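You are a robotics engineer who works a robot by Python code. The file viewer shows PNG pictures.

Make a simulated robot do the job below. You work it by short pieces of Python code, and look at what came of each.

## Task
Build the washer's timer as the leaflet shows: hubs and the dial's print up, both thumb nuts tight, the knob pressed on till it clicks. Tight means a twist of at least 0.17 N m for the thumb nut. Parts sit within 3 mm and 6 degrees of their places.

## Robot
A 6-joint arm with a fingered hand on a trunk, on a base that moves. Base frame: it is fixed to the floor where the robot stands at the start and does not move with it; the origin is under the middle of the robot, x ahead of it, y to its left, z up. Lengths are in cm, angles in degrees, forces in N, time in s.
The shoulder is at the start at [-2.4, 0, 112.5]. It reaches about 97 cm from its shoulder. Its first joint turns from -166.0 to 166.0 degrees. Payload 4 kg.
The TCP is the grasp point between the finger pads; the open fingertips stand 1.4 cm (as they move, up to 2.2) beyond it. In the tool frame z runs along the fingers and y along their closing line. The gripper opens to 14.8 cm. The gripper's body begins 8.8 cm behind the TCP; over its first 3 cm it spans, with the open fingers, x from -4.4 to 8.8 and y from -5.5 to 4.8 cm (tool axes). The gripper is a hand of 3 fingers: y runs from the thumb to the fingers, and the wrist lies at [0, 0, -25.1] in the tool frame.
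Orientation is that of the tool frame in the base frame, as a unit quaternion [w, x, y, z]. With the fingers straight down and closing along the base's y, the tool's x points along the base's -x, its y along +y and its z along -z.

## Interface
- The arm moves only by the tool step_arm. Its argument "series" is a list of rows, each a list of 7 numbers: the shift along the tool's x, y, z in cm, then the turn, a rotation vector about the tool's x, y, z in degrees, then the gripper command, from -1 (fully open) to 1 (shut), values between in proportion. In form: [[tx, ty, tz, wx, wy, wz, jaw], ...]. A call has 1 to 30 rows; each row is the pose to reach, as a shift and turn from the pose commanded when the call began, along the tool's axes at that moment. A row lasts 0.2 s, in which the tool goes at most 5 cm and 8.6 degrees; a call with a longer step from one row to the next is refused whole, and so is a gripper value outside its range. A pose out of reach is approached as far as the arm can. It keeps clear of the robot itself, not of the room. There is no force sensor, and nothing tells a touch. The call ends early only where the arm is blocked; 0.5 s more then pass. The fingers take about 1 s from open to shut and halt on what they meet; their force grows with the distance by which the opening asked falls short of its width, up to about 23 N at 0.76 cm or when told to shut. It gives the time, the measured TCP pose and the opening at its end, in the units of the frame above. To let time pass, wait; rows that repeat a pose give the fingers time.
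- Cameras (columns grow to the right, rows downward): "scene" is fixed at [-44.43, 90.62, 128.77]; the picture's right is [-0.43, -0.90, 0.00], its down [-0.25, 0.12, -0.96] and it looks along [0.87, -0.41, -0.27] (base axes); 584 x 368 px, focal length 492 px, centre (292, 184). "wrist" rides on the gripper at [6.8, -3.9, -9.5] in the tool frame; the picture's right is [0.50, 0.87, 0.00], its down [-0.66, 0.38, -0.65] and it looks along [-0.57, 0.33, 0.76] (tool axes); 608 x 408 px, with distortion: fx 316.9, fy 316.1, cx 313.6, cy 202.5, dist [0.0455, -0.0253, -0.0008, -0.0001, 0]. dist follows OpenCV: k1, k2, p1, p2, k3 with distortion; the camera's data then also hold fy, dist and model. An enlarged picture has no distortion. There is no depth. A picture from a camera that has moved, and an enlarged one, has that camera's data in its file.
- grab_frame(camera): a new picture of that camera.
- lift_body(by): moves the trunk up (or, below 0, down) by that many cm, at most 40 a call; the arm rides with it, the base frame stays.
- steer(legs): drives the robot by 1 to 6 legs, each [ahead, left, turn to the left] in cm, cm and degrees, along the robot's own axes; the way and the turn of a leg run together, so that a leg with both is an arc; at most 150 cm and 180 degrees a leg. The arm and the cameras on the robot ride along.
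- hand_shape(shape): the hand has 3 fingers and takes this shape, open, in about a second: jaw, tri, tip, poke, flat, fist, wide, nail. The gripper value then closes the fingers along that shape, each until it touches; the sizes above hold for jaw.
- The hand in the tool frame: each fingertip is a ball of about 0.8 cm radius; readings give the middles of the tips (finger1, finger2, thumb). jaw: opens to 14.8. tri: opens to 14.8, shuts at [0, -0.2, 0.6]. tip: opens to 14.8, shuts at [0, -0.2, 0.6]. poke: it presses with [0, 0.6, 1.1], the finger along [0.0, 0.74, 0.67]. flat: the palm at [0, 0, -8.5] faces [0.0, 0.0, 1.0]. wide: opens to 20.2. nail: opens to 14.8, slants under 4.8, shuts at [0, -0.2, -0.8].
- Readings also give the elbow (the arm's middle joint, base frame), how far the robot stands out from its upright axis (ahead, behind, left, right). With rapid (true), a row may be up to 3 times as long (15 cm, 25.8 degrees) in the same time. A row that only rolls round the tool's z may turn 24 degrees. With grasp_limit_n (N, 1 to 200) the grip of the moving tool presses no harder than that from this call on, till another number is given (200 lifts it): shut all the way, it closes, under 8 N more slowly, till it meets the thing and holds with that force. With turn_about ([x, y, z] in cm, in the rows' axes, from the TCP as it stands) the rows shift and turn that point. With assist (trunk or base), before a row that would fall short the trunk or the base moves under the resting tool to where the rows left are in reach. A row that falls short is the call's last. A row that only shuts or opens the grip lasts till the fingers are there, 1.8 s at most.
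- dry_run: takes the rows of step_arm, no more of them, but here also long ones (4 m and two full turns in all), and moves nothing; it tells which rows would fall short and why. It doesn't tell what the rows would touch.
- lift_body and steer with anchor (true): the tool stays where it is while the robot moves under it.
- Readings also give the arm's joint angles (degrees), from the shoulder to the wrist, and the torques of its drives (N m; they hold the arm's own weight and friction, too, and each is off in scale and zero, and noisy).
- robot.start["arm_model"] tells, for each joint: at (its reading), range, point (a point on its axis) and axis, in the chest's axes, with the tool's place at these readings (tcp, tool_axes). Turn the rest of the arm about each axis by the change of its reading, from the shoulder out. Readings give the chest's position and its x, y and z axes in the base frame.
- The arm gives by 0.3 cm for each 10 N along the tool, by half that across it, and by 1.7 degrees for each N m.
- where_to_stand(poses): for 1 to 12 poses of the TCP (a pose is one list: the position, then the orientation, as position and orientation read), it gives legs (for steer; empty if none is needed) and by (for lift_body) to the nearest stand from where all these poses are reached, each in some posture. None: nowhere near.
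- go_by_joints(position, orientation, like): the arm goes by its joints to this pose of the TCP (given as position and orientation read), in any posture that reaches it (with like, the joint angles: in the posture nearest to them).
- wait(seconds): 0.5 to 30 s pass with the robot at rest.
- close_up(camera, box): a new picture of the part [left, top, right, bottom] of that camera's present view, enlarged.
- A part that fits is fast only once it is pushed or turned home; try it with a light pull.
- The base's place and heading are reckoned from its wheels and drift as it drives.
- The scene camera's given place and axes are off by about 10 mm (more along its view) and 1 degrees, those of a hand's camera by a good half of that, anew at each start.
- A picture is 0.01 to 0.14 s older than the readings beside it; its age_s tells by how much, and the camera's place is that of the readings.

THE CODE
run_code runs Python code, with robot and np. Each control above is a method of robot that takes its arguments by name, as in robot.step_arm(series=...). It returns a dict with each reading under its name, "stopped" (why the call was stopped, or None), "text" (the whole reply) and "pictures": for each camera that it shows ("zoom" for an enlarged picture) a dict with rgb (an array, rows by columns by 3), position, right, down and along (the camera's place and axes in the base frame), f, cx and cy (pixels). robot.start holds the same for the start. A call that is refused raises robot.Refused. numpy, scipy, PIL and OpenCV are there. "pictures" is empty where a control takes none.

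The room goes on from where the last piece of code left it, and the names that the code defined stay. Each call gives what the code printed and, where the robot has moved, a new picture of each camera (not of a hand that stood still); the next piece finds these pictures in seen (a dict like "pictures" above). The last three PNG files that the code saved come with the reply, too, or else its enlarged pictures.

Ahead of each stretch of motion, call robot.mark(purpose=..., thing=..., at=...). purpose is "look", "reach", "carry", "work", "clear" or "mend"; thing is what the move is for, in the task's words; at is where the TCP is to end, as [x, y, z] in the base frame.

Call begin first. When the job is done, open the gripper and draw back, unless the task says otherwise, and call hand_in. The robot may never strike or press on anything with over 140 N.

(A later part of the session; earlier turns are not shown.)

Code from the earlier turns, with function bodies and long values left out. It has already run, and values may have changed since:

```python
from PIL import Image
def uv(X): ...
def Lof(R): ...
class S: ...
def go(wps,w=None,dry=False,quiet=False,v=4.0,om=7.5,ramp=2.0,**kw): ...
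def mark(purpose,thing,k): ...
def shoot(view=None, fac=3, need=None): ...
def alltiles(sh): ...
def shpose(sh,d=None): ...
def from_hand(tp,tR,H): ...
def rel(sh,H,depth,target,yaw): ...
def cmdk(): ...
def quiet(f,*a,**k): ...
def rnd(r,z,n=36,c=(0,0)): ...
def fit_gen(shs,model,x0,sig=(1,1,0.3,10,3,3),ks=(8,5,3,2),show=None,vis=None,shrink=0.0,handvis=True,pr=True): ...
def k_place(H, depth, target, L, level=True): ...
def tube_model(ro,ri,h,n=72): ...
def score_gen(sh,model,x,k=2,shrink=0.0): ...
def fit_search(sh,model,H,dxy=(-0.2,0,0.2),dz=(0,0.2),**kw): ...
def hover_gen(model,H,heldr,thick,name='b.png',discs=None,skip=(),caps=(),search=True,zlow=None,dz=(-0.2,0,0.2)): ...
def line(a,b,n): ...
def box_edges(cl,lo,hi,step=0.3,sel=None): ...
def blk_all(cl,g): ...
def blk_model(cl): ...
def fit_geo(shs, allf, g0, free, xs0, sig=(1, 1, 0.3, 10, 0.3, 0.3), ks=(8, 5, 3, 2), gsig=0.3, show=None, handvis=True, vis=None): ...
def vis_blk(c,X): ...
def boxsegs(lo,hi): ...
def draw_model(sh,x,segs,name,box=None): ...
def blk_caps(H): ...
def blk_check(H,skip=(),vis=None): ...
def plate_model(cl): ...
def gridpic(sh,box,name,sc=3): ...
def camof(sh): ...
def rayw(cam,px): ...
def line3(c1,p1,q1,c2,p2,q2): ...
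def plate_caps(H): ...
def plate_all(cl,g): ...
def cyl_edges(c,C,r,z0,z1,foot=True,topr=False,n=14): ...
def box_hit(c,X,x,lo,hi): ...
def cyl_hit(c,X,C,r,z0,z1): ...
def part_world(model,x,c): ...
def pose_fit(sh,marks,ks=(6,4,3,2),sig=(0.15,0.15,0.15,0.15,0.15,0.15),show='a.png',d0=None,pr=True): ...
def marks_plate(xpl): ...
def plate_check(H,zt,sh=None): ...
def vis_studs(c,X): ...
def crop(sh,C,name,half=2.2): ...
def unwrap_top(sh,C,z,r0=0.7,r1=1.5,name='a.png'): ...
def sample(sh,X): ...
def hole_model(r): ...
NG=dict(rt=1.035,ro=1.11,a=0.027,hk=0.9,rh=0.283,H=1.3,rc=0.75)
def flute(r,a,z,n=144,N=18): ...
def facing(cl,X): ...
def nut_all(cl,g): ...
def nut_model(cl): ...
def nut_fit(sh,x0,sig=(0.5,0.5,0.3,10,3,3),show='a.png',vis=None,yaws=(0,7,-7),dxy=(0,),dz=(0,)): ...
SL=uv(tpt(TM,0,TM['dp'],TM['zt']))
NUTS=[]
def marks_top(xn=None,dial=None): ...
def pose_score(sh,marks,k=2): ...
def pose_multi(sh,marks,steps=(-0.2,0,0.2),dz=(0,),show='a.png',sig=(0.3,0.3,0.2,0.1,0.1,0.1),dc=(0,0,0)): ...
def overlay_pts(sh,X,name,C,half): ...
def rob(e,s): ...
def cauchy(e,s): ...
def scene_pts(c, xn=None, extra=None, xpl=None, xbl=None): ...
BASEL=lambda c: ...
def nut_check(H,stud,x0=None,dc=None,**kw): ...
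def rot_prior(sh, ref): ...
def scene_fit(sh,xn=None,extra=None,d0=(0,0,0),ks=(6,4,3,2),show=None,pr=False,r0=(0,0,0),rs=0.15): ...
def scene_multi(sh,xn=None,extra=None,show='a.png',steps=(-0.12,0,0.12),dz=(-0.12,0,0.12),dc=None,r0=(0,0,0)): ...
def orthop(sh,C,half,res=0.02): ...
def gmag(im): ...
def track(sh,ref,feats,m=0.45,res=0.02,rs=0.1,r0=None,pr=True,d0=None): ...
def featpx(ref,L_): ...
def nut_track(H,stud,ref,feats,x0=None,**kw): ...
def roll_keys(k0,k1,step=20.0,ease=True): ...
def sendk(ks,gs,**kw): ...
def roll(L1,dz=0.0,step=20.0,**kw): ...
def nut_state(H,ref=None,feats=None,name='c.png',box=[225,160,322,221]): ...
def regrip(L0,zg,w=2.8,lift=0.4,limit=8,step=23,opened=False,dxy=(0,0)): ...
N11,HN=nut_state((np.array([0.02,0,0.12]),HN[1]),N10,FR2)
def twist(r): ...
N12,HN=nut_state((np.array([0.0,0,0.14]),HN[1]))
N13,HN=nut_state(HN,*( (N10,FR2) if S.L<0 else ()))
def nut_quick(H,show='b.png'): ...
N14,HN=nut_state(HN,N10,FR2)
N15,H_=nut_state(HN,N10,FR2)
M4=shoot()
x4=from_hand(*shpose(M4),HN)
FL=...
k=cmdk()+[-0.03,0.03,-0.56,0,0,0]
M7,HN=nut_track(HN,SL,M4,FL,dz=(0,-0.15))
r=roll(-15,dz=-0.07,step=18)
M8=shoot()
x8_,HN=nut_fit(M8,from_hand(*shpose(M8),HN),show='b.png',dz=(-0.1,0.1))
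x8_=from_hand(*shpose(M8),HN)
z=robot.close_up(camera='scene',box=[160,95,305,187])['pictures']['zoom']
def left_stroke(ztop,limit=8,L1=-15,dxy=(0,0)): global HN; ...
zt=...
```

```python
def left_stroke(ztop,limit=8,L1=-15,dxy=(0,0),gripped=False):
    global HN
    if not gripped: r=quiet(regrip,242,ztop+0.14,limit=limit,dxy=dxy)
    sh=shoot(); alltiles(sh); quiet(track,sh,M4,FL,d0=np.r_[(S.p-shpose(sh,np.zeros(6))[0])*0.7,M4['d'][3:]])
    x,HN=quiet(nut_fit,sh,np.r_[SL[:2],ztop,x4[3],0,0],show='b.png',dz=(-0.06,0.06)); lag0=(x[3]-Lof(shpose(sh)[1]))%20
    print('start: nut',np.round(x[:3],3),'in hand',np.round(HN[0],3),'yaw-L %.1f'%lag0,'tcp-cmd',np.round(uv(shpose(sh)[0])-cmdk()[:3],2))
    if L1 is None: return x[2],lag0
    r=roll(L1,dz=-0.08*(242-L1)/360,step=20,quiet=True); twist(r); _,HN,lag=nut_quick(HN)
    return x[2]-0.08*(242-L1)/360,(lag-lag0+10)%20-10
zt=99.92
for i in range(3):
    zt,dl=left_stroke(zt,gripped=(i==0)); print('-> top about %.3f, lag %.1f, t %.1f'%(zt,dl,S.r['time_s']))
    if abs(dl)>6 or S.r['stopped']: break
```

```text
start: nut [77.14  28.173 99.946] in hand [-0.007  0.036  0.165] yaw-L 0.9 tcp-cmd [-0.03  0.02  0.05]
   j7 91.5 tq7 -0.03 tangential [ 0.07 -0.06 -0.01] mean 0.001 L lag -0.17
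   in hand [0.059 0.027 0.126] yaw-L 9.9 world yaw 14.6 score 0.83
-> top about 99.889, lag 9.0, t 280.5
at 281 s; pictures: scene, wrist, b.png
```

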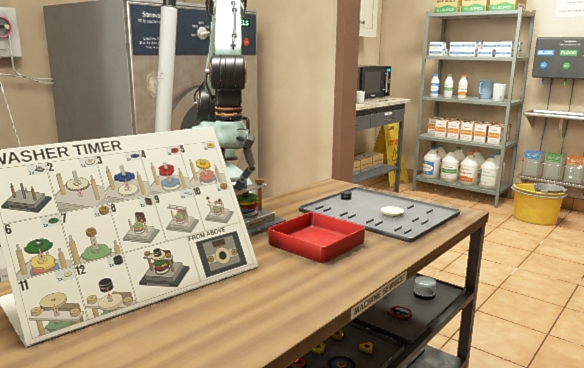

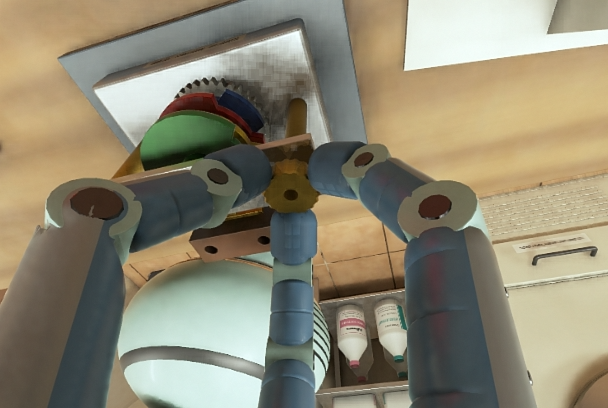

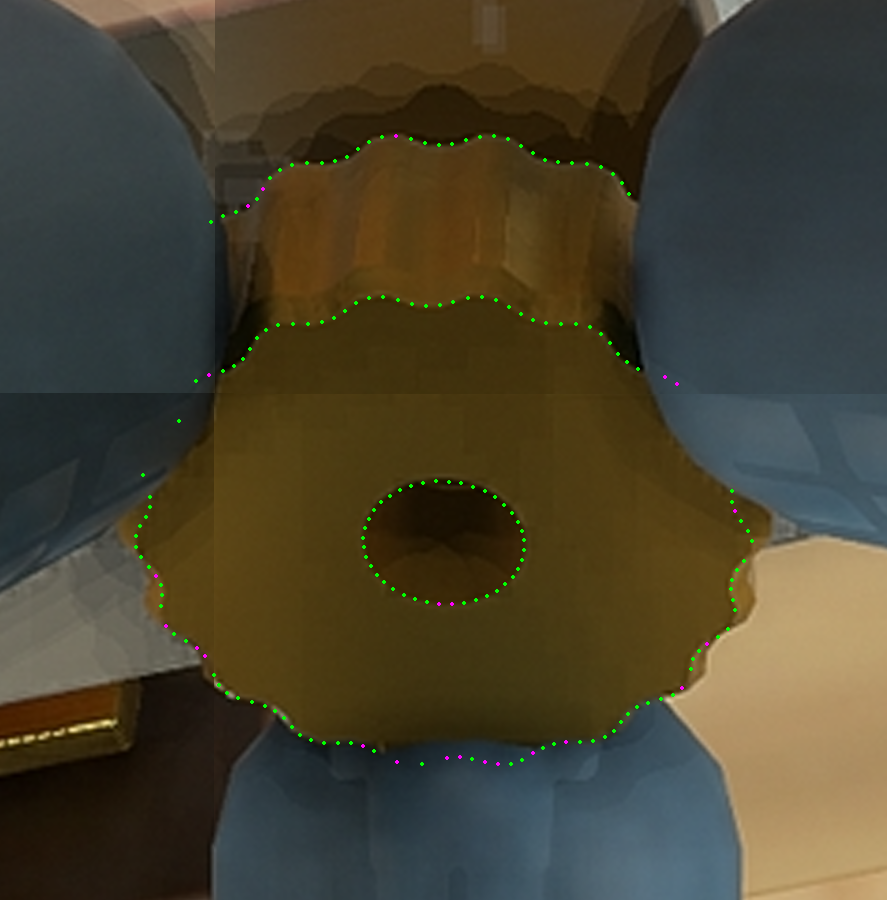

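```python
M9=shoot(); alltiles(M9); M9['d']=np.zeros(6); x9_,HN=quiet(nut_fit,M9,from_hand(*shpose(M9),HN),show=None)
def holepic(sh,x0=None):
    x=fit_gen(sh,hole_model(0.278),from_hand(*shpose(sh),(np.array([0.04,0.02,0.1]),HN[1])) if x0 is None else x0,sig=(0.3,0.3,0.03,0.1,0.1,0.1),ks=(10,6,4,3,2),pr=False)
    im=np.array(crop(sh,x[:3],'t.png',0.42).resize((400,400))).astype(float); im=(im/np.percentile(im,70)).clip(0,1)**0.6*255
    return Image.fromarray(im.astype(np.uint8))
W_=Image.new('RGB',(1600,800))
for i,sh in enumerate([N11,N12,N13,N14,N15,M8,M9]): W_.paste(holepic(sh),(i%4*400,i//4*400))
W_.save('a.png')
xr=fit_gen(M7,nut_model,np.r_[NUTS[0],15.5,0,0],sig=(0.3,0.3,0.2,5,0.2,0.2),ks=(6,4,3,2))
```

```text
x [77.04  18.604 99.645 15.18   0.016 -0.001] sd [0.01  0.033 0.021 0.402 0.152 0.144] n 244 / 245 med|e| 0.11
at 281 s; pictures: t.png, a.png
```

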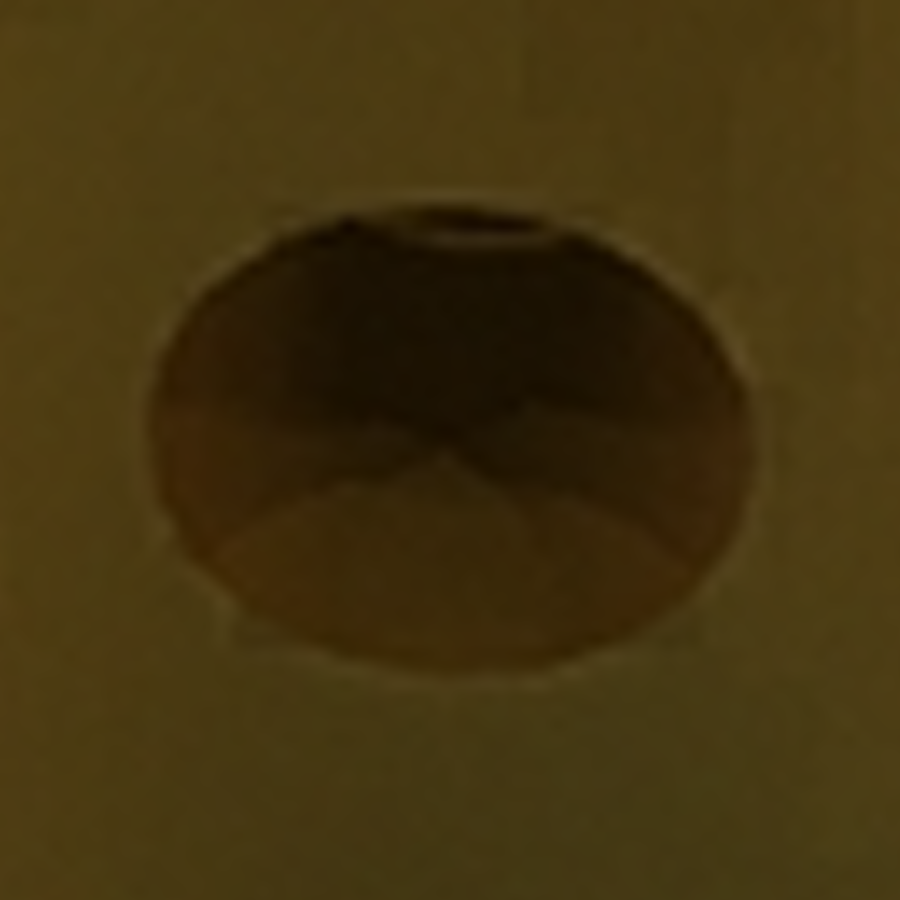

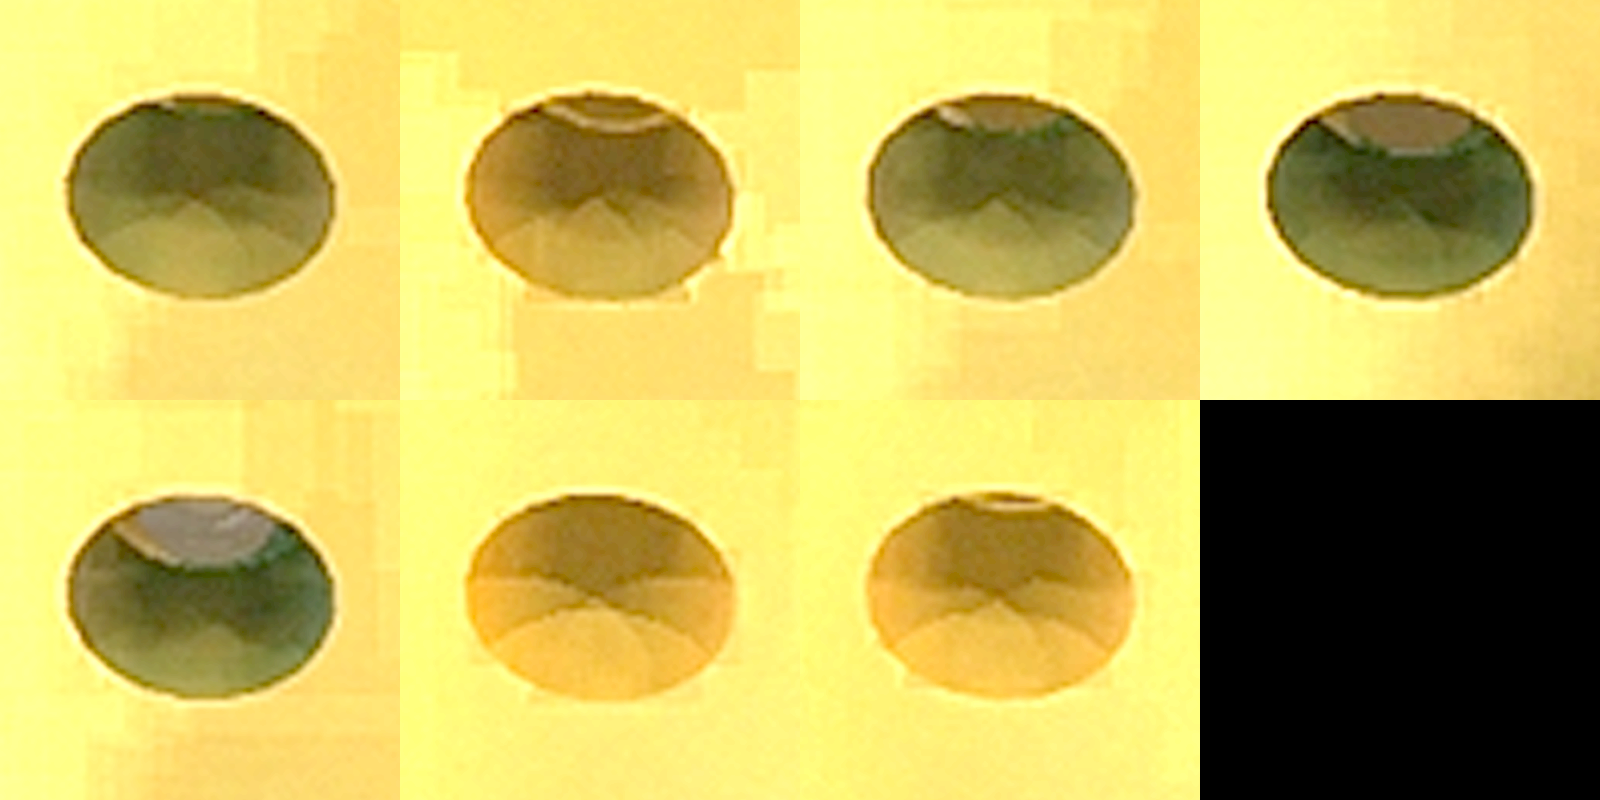

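```python
HP_=[]
for i in range(3):
    zt,dl=left_stroke(zt,limit=12); print('-> top about %.3f, lag %.1f, t %.1f'%(zt,dl,S.r['time_s']))
    sh=shoot(); alltiles(sh); sh['d']=np.zeros(6); HP_.append(holepic(sh))
    if abs(dl)>5 or S.r['stopped'] or S.r['joint torques'][6]>0.0: break
W_=Image.new('RGB',(1600,400))
for i,im in enumerate(HP_+[holepic(N15)]): W_.paste(im,(i*400,0))
W_.save('a.png')
```

```text
start: nut [77.14  28.171 99.887] in hand [ 0.037 -0.007  0.221] yaw-L 12.7 tcp-cmd [-0.05 -0.04  0.08]
   j7 90.8 tq7 -0.10 tangential [-0.   -0.02  0.03] mean 0.003 L lag -0.17
   in hand [ 0.03  -0.022  0.134] yaw-L 11.0 world yaw 15.7 score 0.77
-> top about 99.829, lag -1.7, t 288.9
start: nut [77.142 28.163 99.83 ] in hand [-0.005 -0.021  0.104] yaw-L 13.8 tcp-cmd [-0.   -0.04 -0.03]
   j7 90.9 tq7 -0.08 tangential [ 0.08 -0.01 -0.08] mean -0.002 L lag -0.06
   in hand [ 0.049 -0.014  0.097] yaw-L 1.6 world yaw 6.5 score 0.76
-> top about 99.773, lag 7.8, t 297.2
at 297 s; pictures: scene, wrist, b.png, t.png, a.png
```

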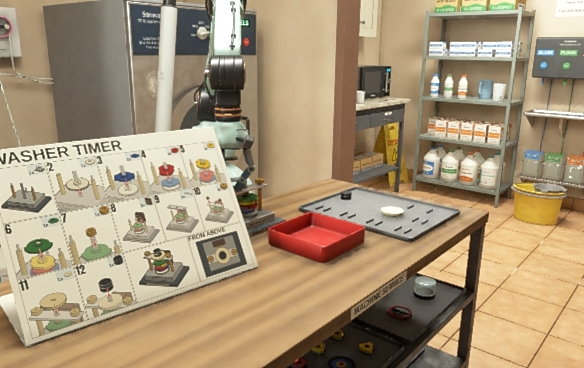

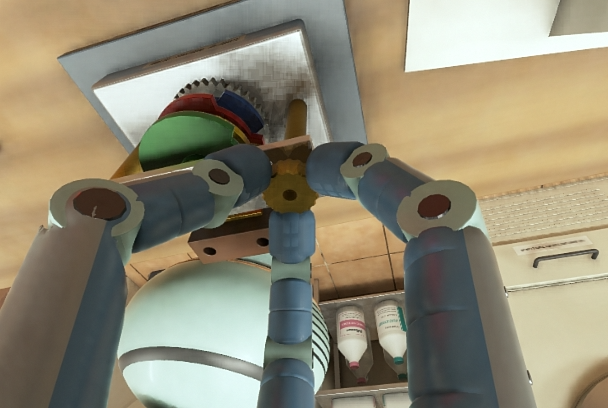

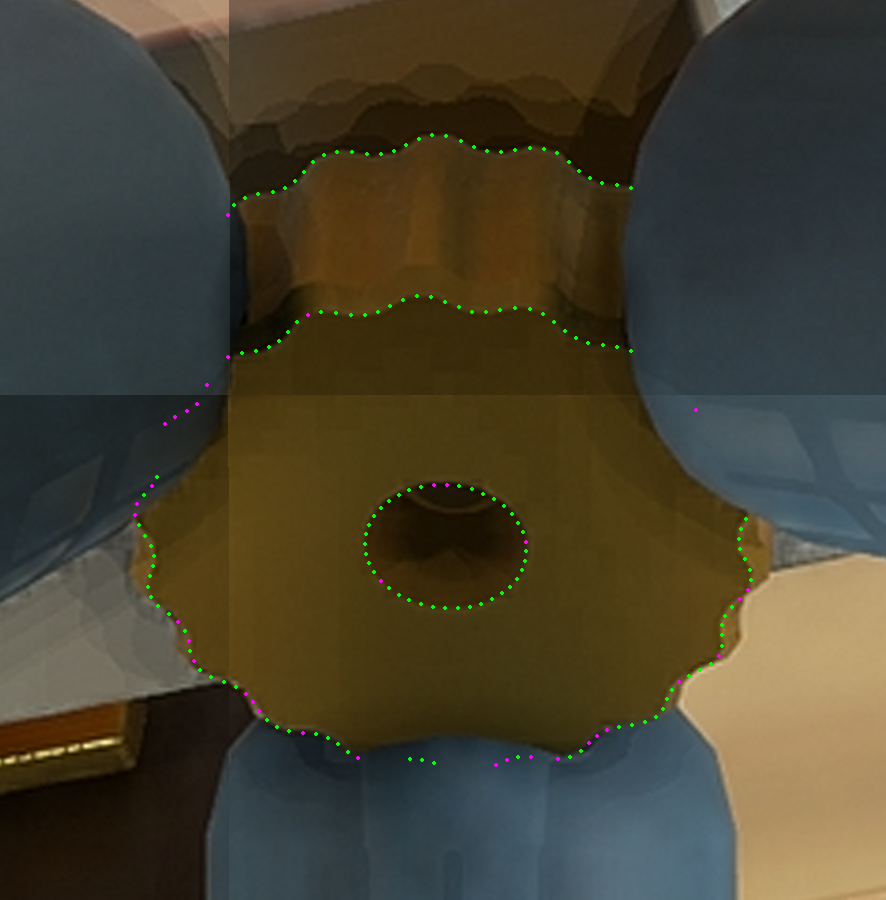

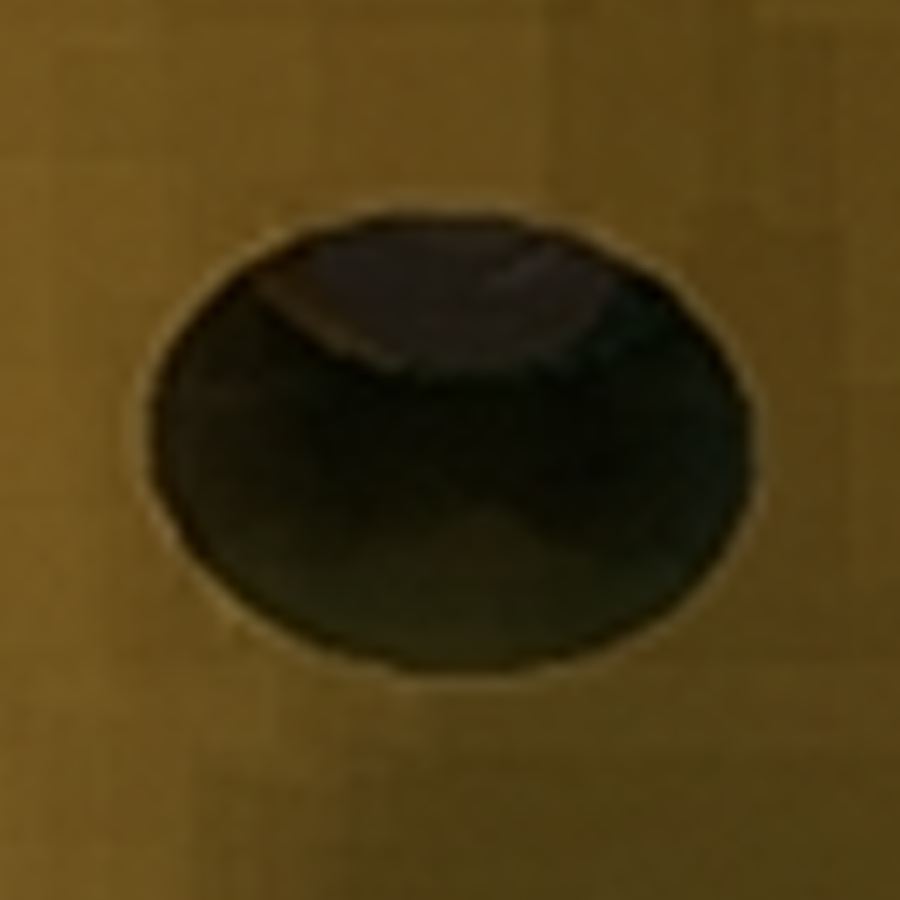

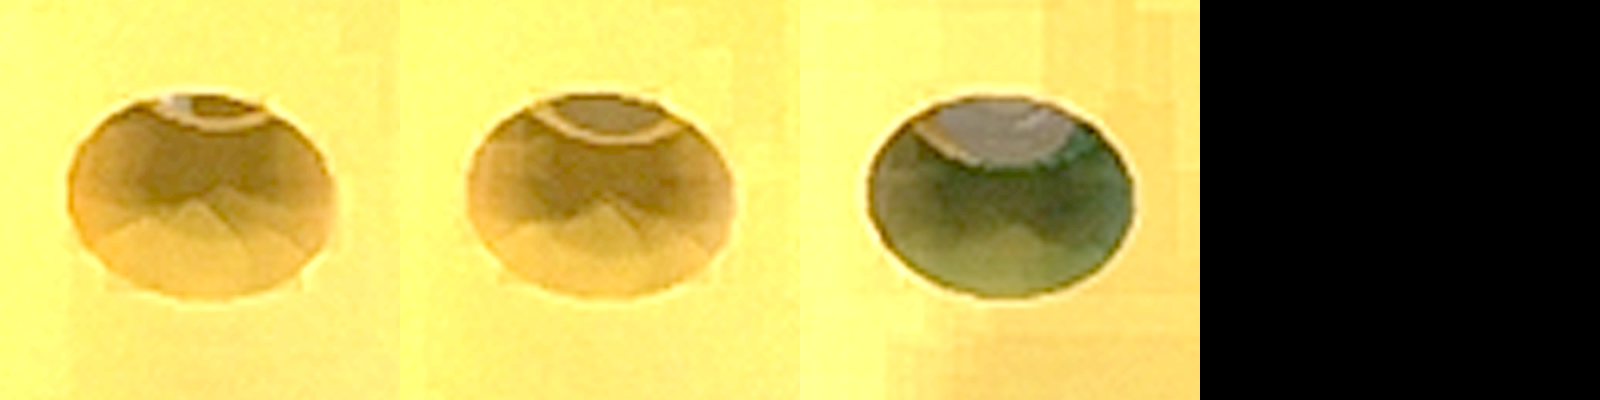

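```python
zt,dl=left_stroke(zt,limit=12); print('-> top about %.3f, lag %.1f, t %.1f'%(zt,dl,S.r['time_s']))
sh=shoot(); alltiles(sh); sh['d']=np.zeros(6); HP_.append(holepic(sh))
W_=Image.new('RGB',(1600,400))
for i,im in enumerate(HP_+[holepic(N15)]): W_.paste(im,(i*400,0))
W_.save('a.png')
```

```text
start: nut [77.137 28.159 99.778] in hand [ 0.001 -0.065  0.204] yaw-L 4.5 tcp-cmd [ 0.01 -0.08  0.07]
   j7 90.7 tq7 -0.15 tangential [-0.03  0.07 -0.08] mean -0.013 L lag -0.06
   in hand [ 0.05  -0.011  0.121] yaw-L 3.2 world yaw 8.1 score 0.75
-> top about 99.721, lag -1.3, t 305.6
at 306 s; pictures: scene, wrist, b.png, t.png, a.png
```

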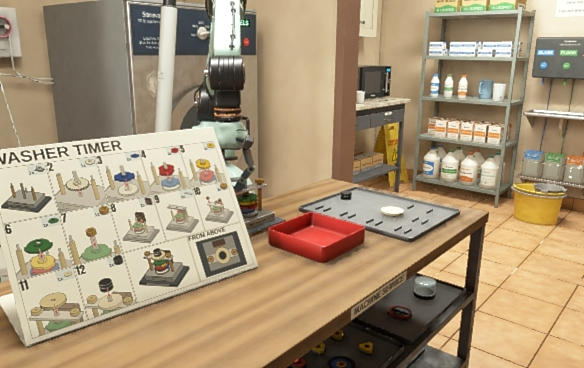

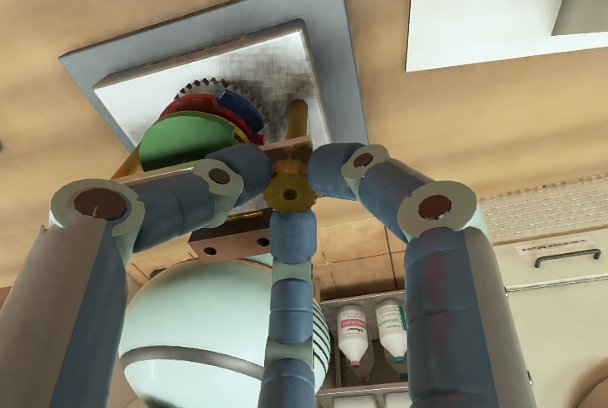

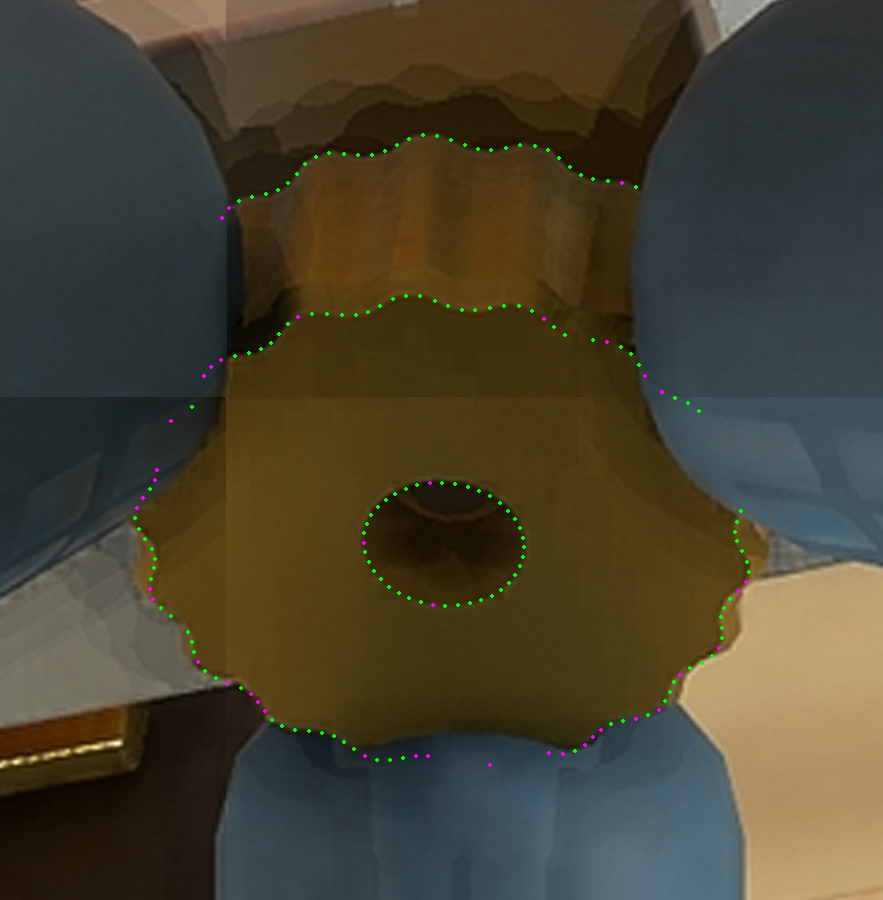

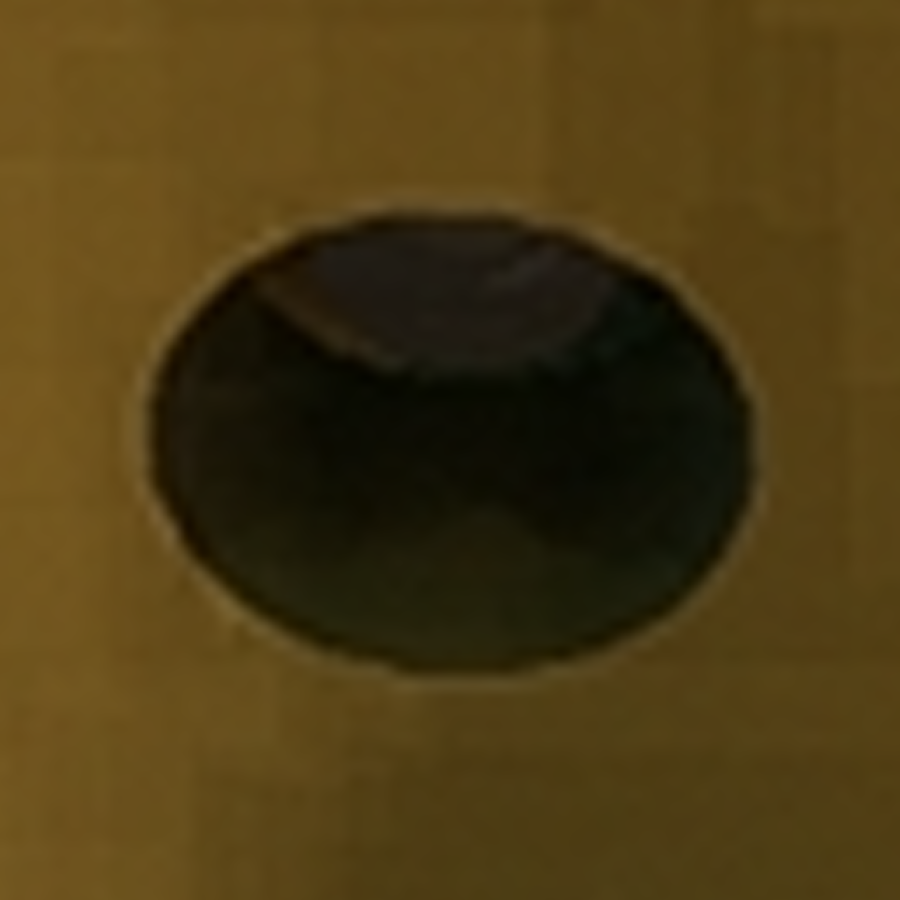

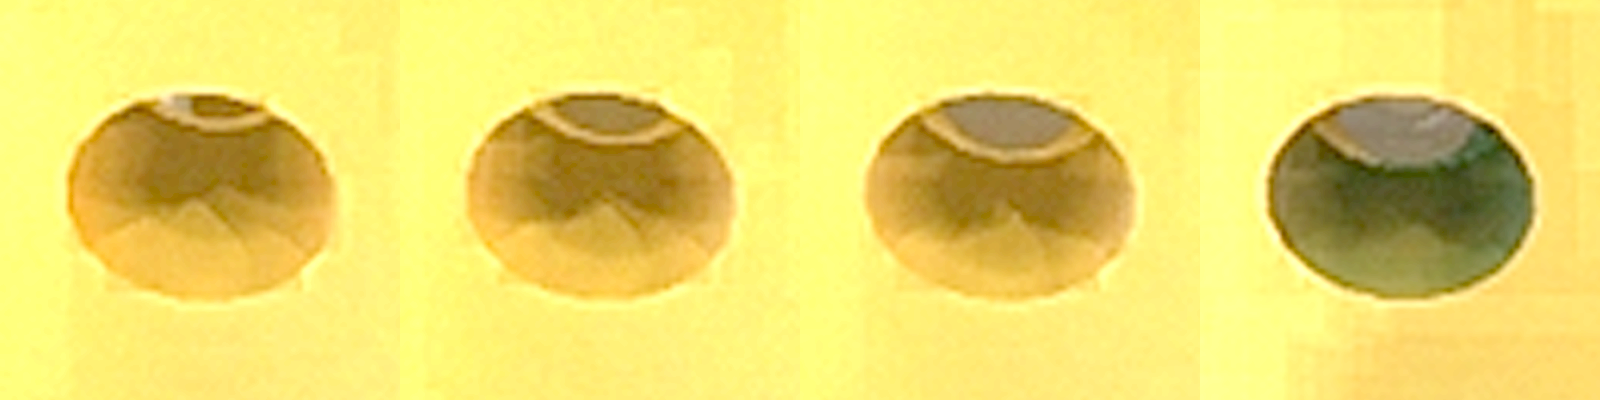

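```python
zt,lag0=left_stroke(zt,limit=12,L1=None)
for L1 in(72,32,-15):
    r=roll(L1,dz=-0.08*(S.L-L1)/360,step=18); m=twist(r); sh1,HN,lag=nut_quick(HN)
    if r['joint torques'][6]>-0.03 or abs(m)>0.13: break
    if abs((lag-lag0+10)%20-10)>3.5 and L1<60: break
    lag0=lag
sh=shoot(); alltiles(sh); sh['d']=np.zeros(6); HP_.append(holepic(sh))
W_=Image.new('RGB',(1200,400))
for i,im in enumerate(HP_[-2:]+[holepic(N15)]): W_.paste(im,(i*400,0))
W_.save('a.png')
```

```text
start: nut [77.14  28.173 99.718] in hand [ 0.049 -0.01   0.096] yaw-L 6.3 tcp-cmd [-0.06 -0.05 -0.05]
t 313.3 uvz [77.221 28.252 99.83 ] L 72.11 tilt [ 0.38  -0.162] err [0.06  0.067 0.007] w 2.01 stop None
  tips [[1.48, 0.75, 0.55], [-1.39, 0.73, 0.49], [0.03, -1.61, 0.58]] j [129.0, 34.3, 0.0, 98.5, 7.2, 52.5, 4.1] tq [3.36, -20.95, -0.9, -5.84, -0.24, 0.35, -0.13] trunk [-27.5, 4.2]
   j7 4.1 tq7 -0.13 tangential [-0.09  0.06  0.03] mean 0.001 L lag 0.11
   in hand [0.086 0.019 0.096] yaw-L 12.3 world yaw 4.2 score 0.77
t 315.2 uvz [77.195 28.24  99.85 ] L 32.24 tilt [ 0.226 -0.037] err [0.034 0.056 0.036] w 2.02 stop None
  tips [[1.48, 0.75, 0.55], [-1.39, 0.73, 0.49], [0.03, -1.61, 0.58]] j [129.0, 34.3, 0.0, 98.5, 7.3, 52.5, 43.9] tq [2.2, -22.42, -0.78, -7.09, 0.16, -0.06, -0.12] trunk [-27.5, 4.2]
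   j7 43.9 tq7 -0.12 tangential [-0.09  0.06  0.03] mean 0.001 L lag 0.24
   in hand [ 0.068 -0.     0.12 ] yaw-L 14.0 world yaw 6.1 score 0.80
t 316.5 uvz [77.185 28.212 99.86 ] L 345.05 tilt [-0.124 -0.192] err [0.024 0.028 0.056] w 2.01 stop None
  tips [[1.47, 0.66, 0.57], [-1.34, 1.04, 0.59], [0.03, -1.61, 0.58]] j [129.1, 34.2, 0.0, 98.7, 7.6, 52.3, 90.7] tq [2.54, -21.34, -0.65, -6.84, 0.1, -0.25, -0.01] trunk [-27.5, 4.2]
   j7 90.7 tq7 -0.01 tangential [-0.16 -0.23  0.03] mean -0.121 L lag 0.05
   in hand [0.073 0.013 0.144] yaw-L 6.3 world yaw 11.4 score 0.80
at 316 s; pictures: scene, wrist, b.png, t.png, a.png
```

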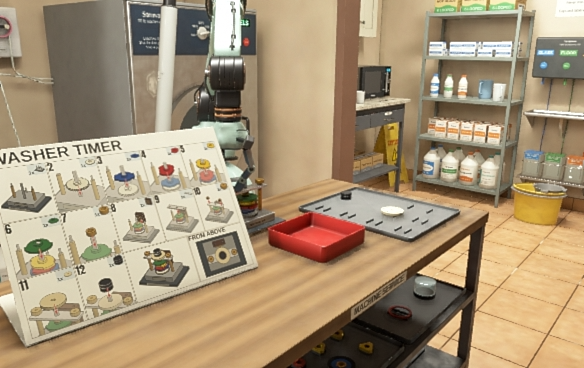

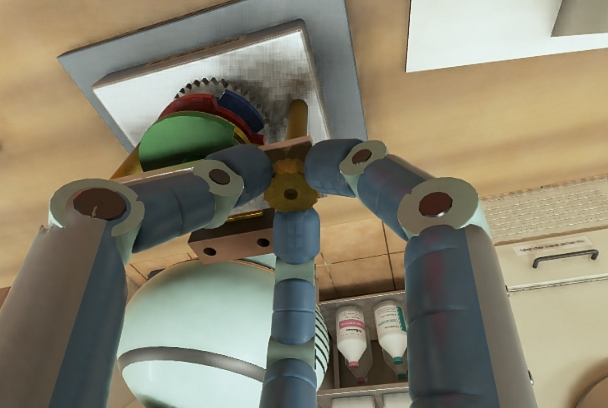

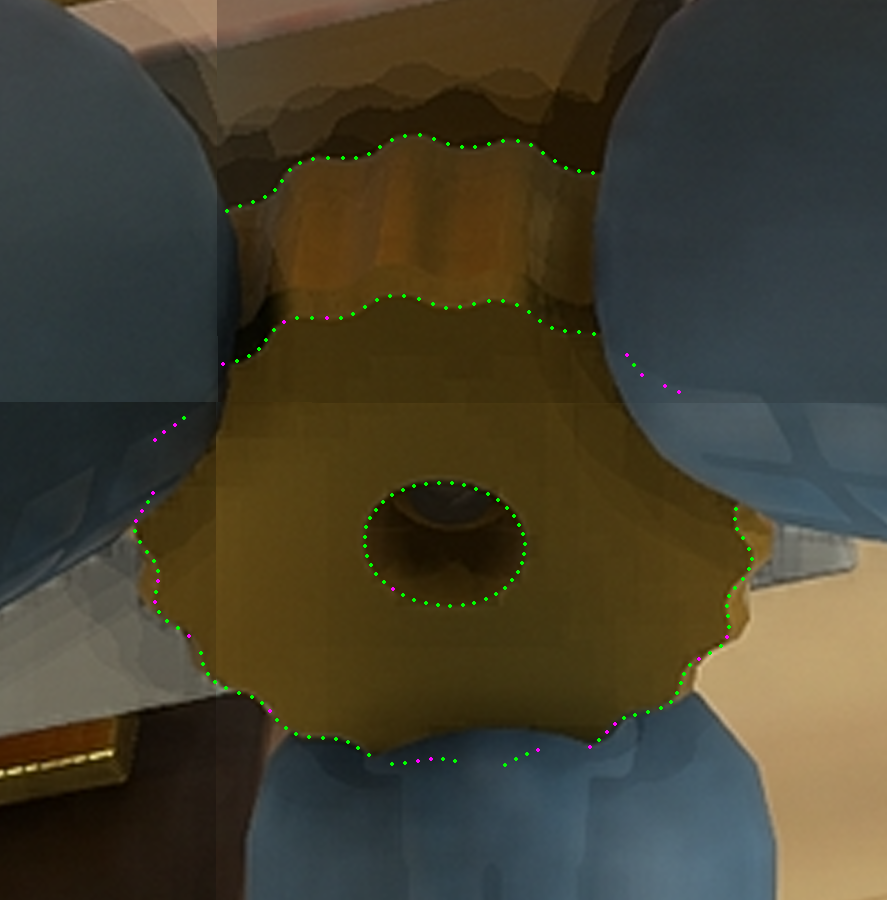

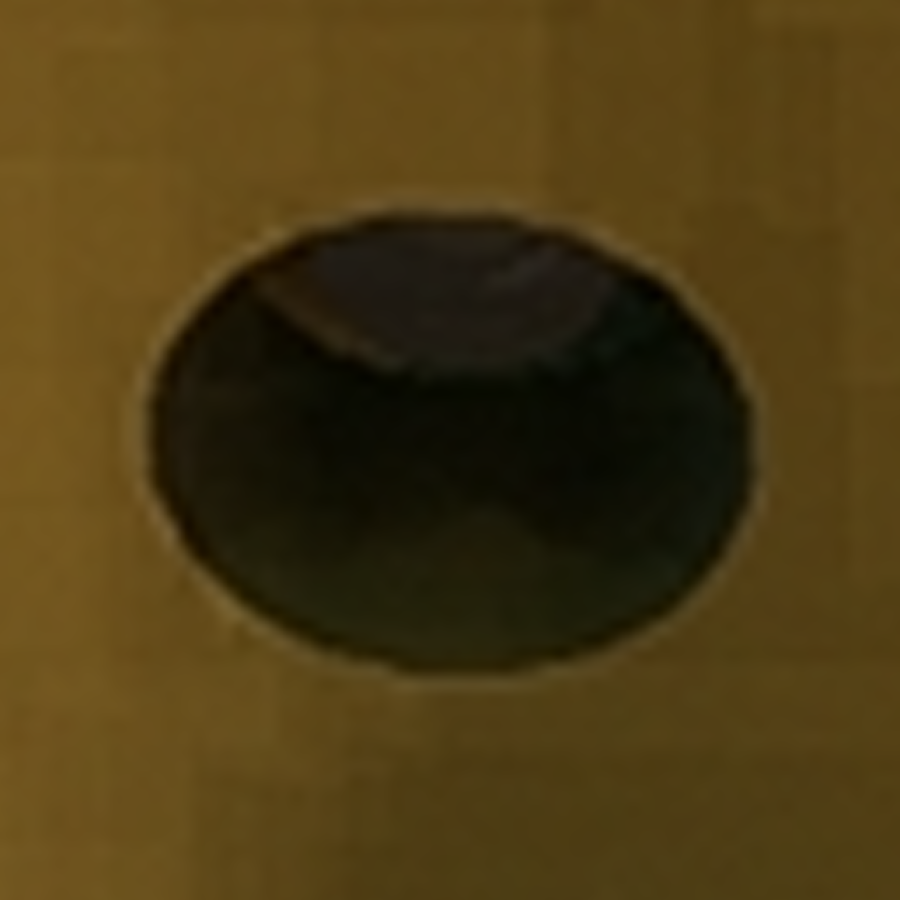

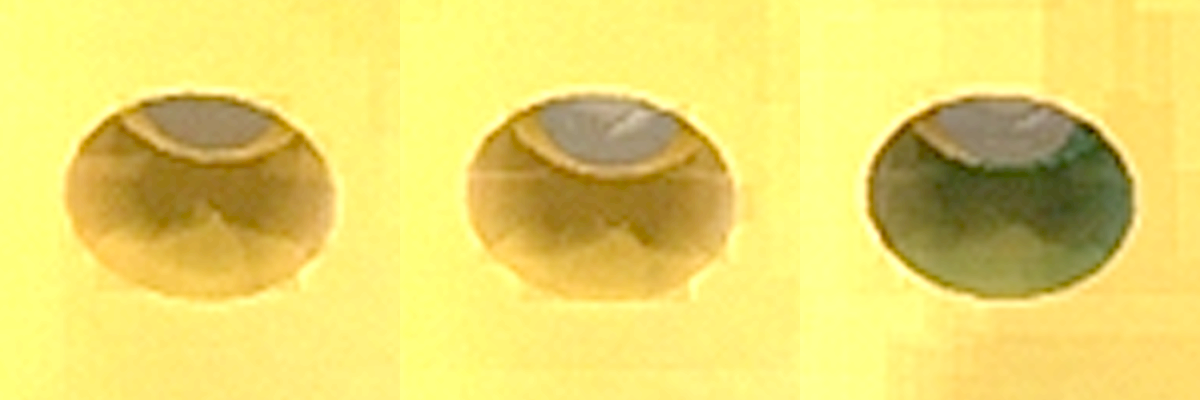

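```python
r=regrip(125,99.78,limit=200); twist(r); sh1,HN,lag=nut_quick(HN)
r=roll(95,step=8); twist(r); sh1,HN,lag=nut_quick(HN)
```

```text
t 322.3 uvz [77.206 28.183 99.69 ] L 124.75 tilt [ 0.298 -0.206] err [ 0.045 -0.002 -0.09 ] w 1.83 stop None
  tips [[1.31, 0.93, 0.5], [-1.4, 0.76, 0.54], [-0.01, -1.58, 0.47]] j [129.0, 34.3, 0.0, 98.5, 7.4, 52.5, -48.8] tq [2.87, -22.51, -0.89, -8.3, 0.0, -0.65, -0.22] trunk [-27.5, 4.2]
   j7 -48.8 tq7 -0.22 tangential [ 0.15  0.04 -0.01] mean 0.061 L lag -0.25
   in hand [0.023 0.03  0.124] yaw-L 7.7 world yaw 12.5 score 0.75
t 323.8 uvz [77.363 28.091 99.79 ] L 94.72 tilt [ 0.298 -0.127] err [ 0.202 -0.094  0.01 ] w 1.81 stop None
  tips [[1.42, 0.35, 0.56], [-1.09, 1.19, 0.56], [-0.01, -1.58, 0.47]] j [128.9, 34.3, 0.0, 98.6, 7.4, 52.4, -18.8] tq [2.56, -21.81, -0.7, -7.31, -0.08, -0.45, -0.1] trunk [-27.5, 4.2]
   j7 -18.8 tq7 -0.10 tangential [-0.41 -0.49 -0.01] mean -0.301 L lag -0.28
   in hand [-0.06   0.019  0.077] yaw-L 16.6 world yaw 11.4 score 0.72
at 324 s; pictures: scene, wrist, b.png
```

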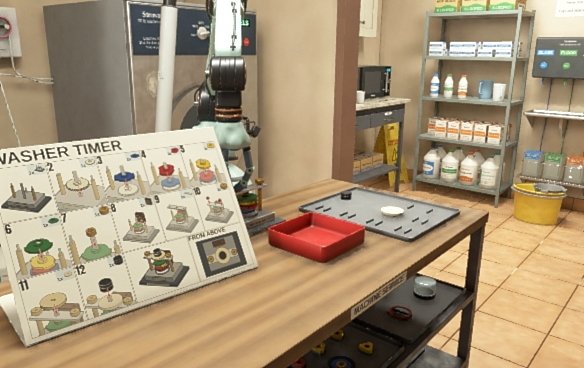

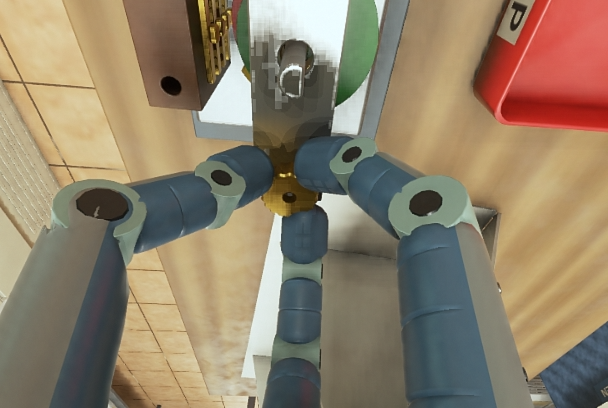

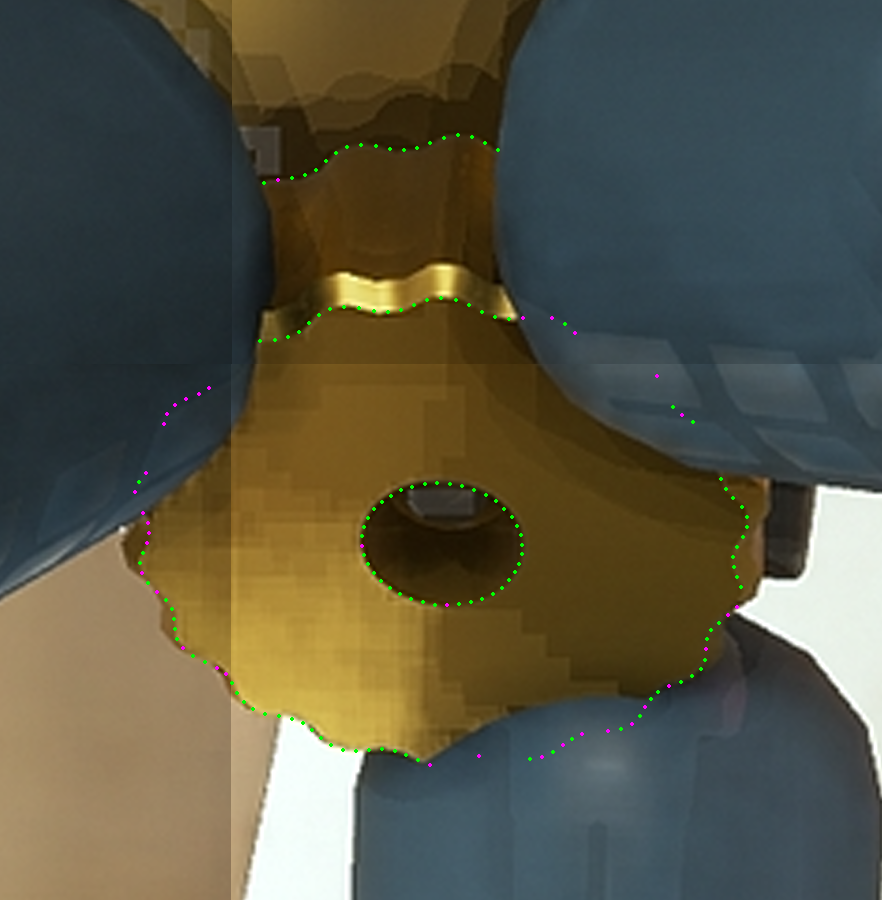

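```python
r=roll(75,step=8); twist(r); sh1,HN,lag=nut_quick(HN)
```

```text
t 325.1 uvz [77.07  28.052 99.76 ] L 75.35 tilt [ 0.496 -0.127] err [-0.091 -0.132 -0.02 ] w 1.8 stop None
  tips [[1.22, 0.4, 0.54], [-1.21, 1.14, 0.46], [-0.01, -1.58, 0.47]] j [128.8, 34.5, 0.0, 98.3, 7.3, 52.6, 0.9] tq [4.07, -21.33, -0.94, -7.09, -0.55, -0.33, 0.14] trunk [-27.5, 4.2]
   j7 0.9 tq7 0.14 tangential [-0.26 -0.38 -0.01] mean -0.219 L lag 0.35
   in hand [-0.141 -0.012  0.091] yaw-L 0.2 world yaw 15.4 score 0.71
at 325 s; pictures: scene, wrist, b.png
```

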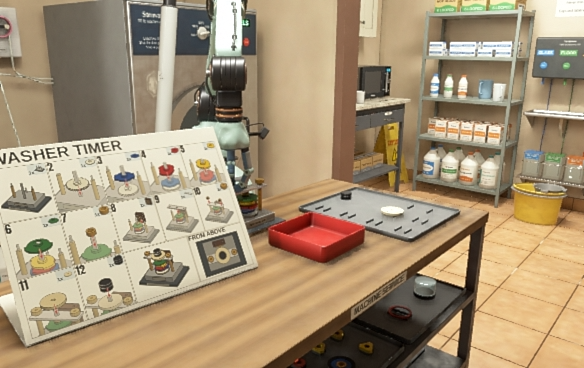

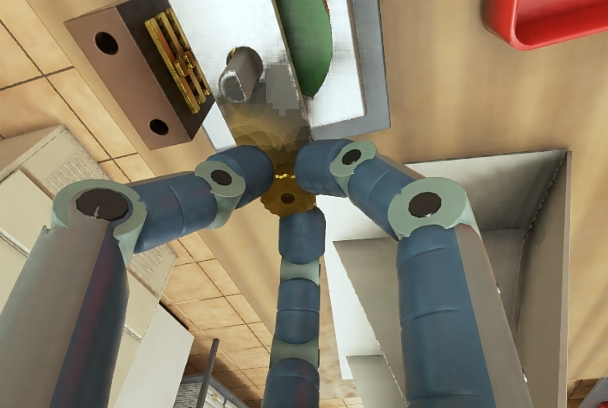

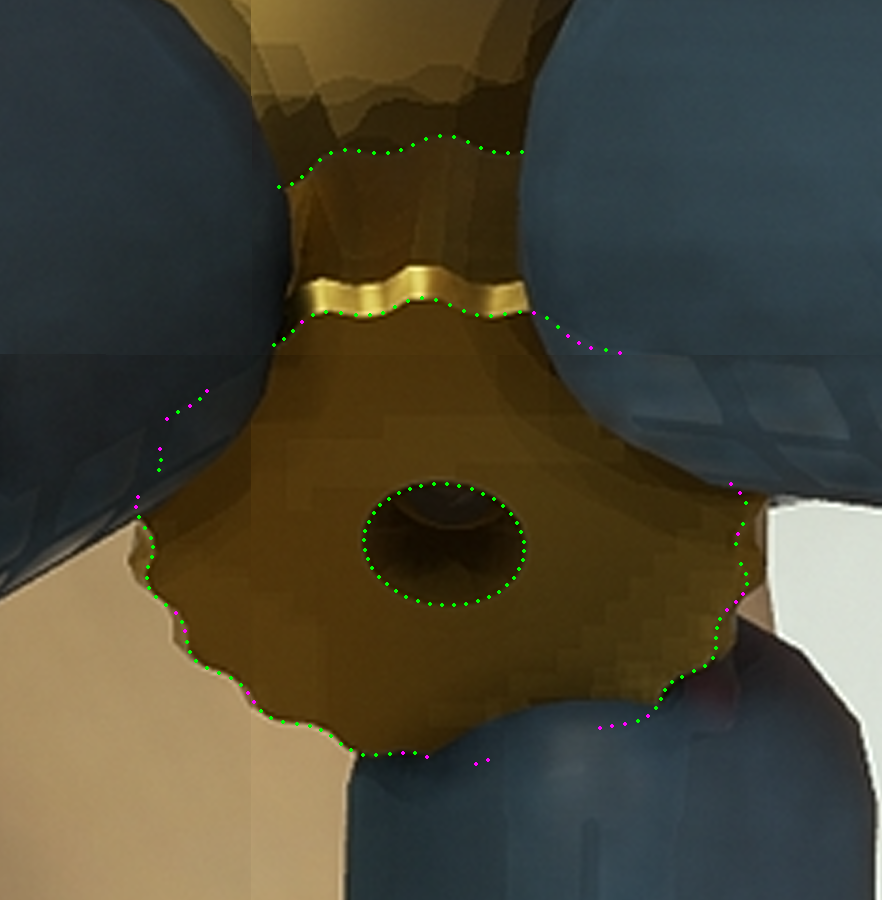

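```python
r=roll(70,step=4); twist(r); vals=[r['joint torques'][6]]
for i in range(2):
    r=robot.wait(seconds=0.5); S.r=r; vals.append(r['joint torques'][6]); twist(r)
print('torque over the free value %.3f'%(np.mean(vals)+0.102)); sh1,HN,lag=nut_quick(HN)
```

```text
t 326.2 uvz [ 77.484  28.098 100.24 ] L 70.00 tilt [-0.019  0.113] err [ 0.323 -0.086  0.46 ] w 0.59 stop None
  tips [[-0.44, 0.17, -0.11], [-1.4, -0.51, 0.34], [0.0, -1.76, 0.53]] j [129.1, 33.9, 0.0, 98.7, 7.1, 52.5, 6.0] tq [-1.19, -15.27, -0.77, -5.21, 1.28, -1.08, -0.14] trunk [-27.5, 4.2]
   j7 6.0 tq7 -0.14 tangential [0.37 1.14 0.  ] mean 0.503 L lag 0.00
   j7 6.1 tq7 -0.12 tangential [ 0.13  0.89 -0.01] mean 0.336 L lag 0.00
   j7 6.1 tq7 -0.10 tangential [ 0.24  1.15 -0.01] mean 0.463 L lag -0.06
torque over the free value -0.018
   in hand [ 0.396 -0.146 -0.643] yaw-L 12.5 world yaw 2.4 score 0.24
at 327 s; pictures: scene, wrist, b.png
```

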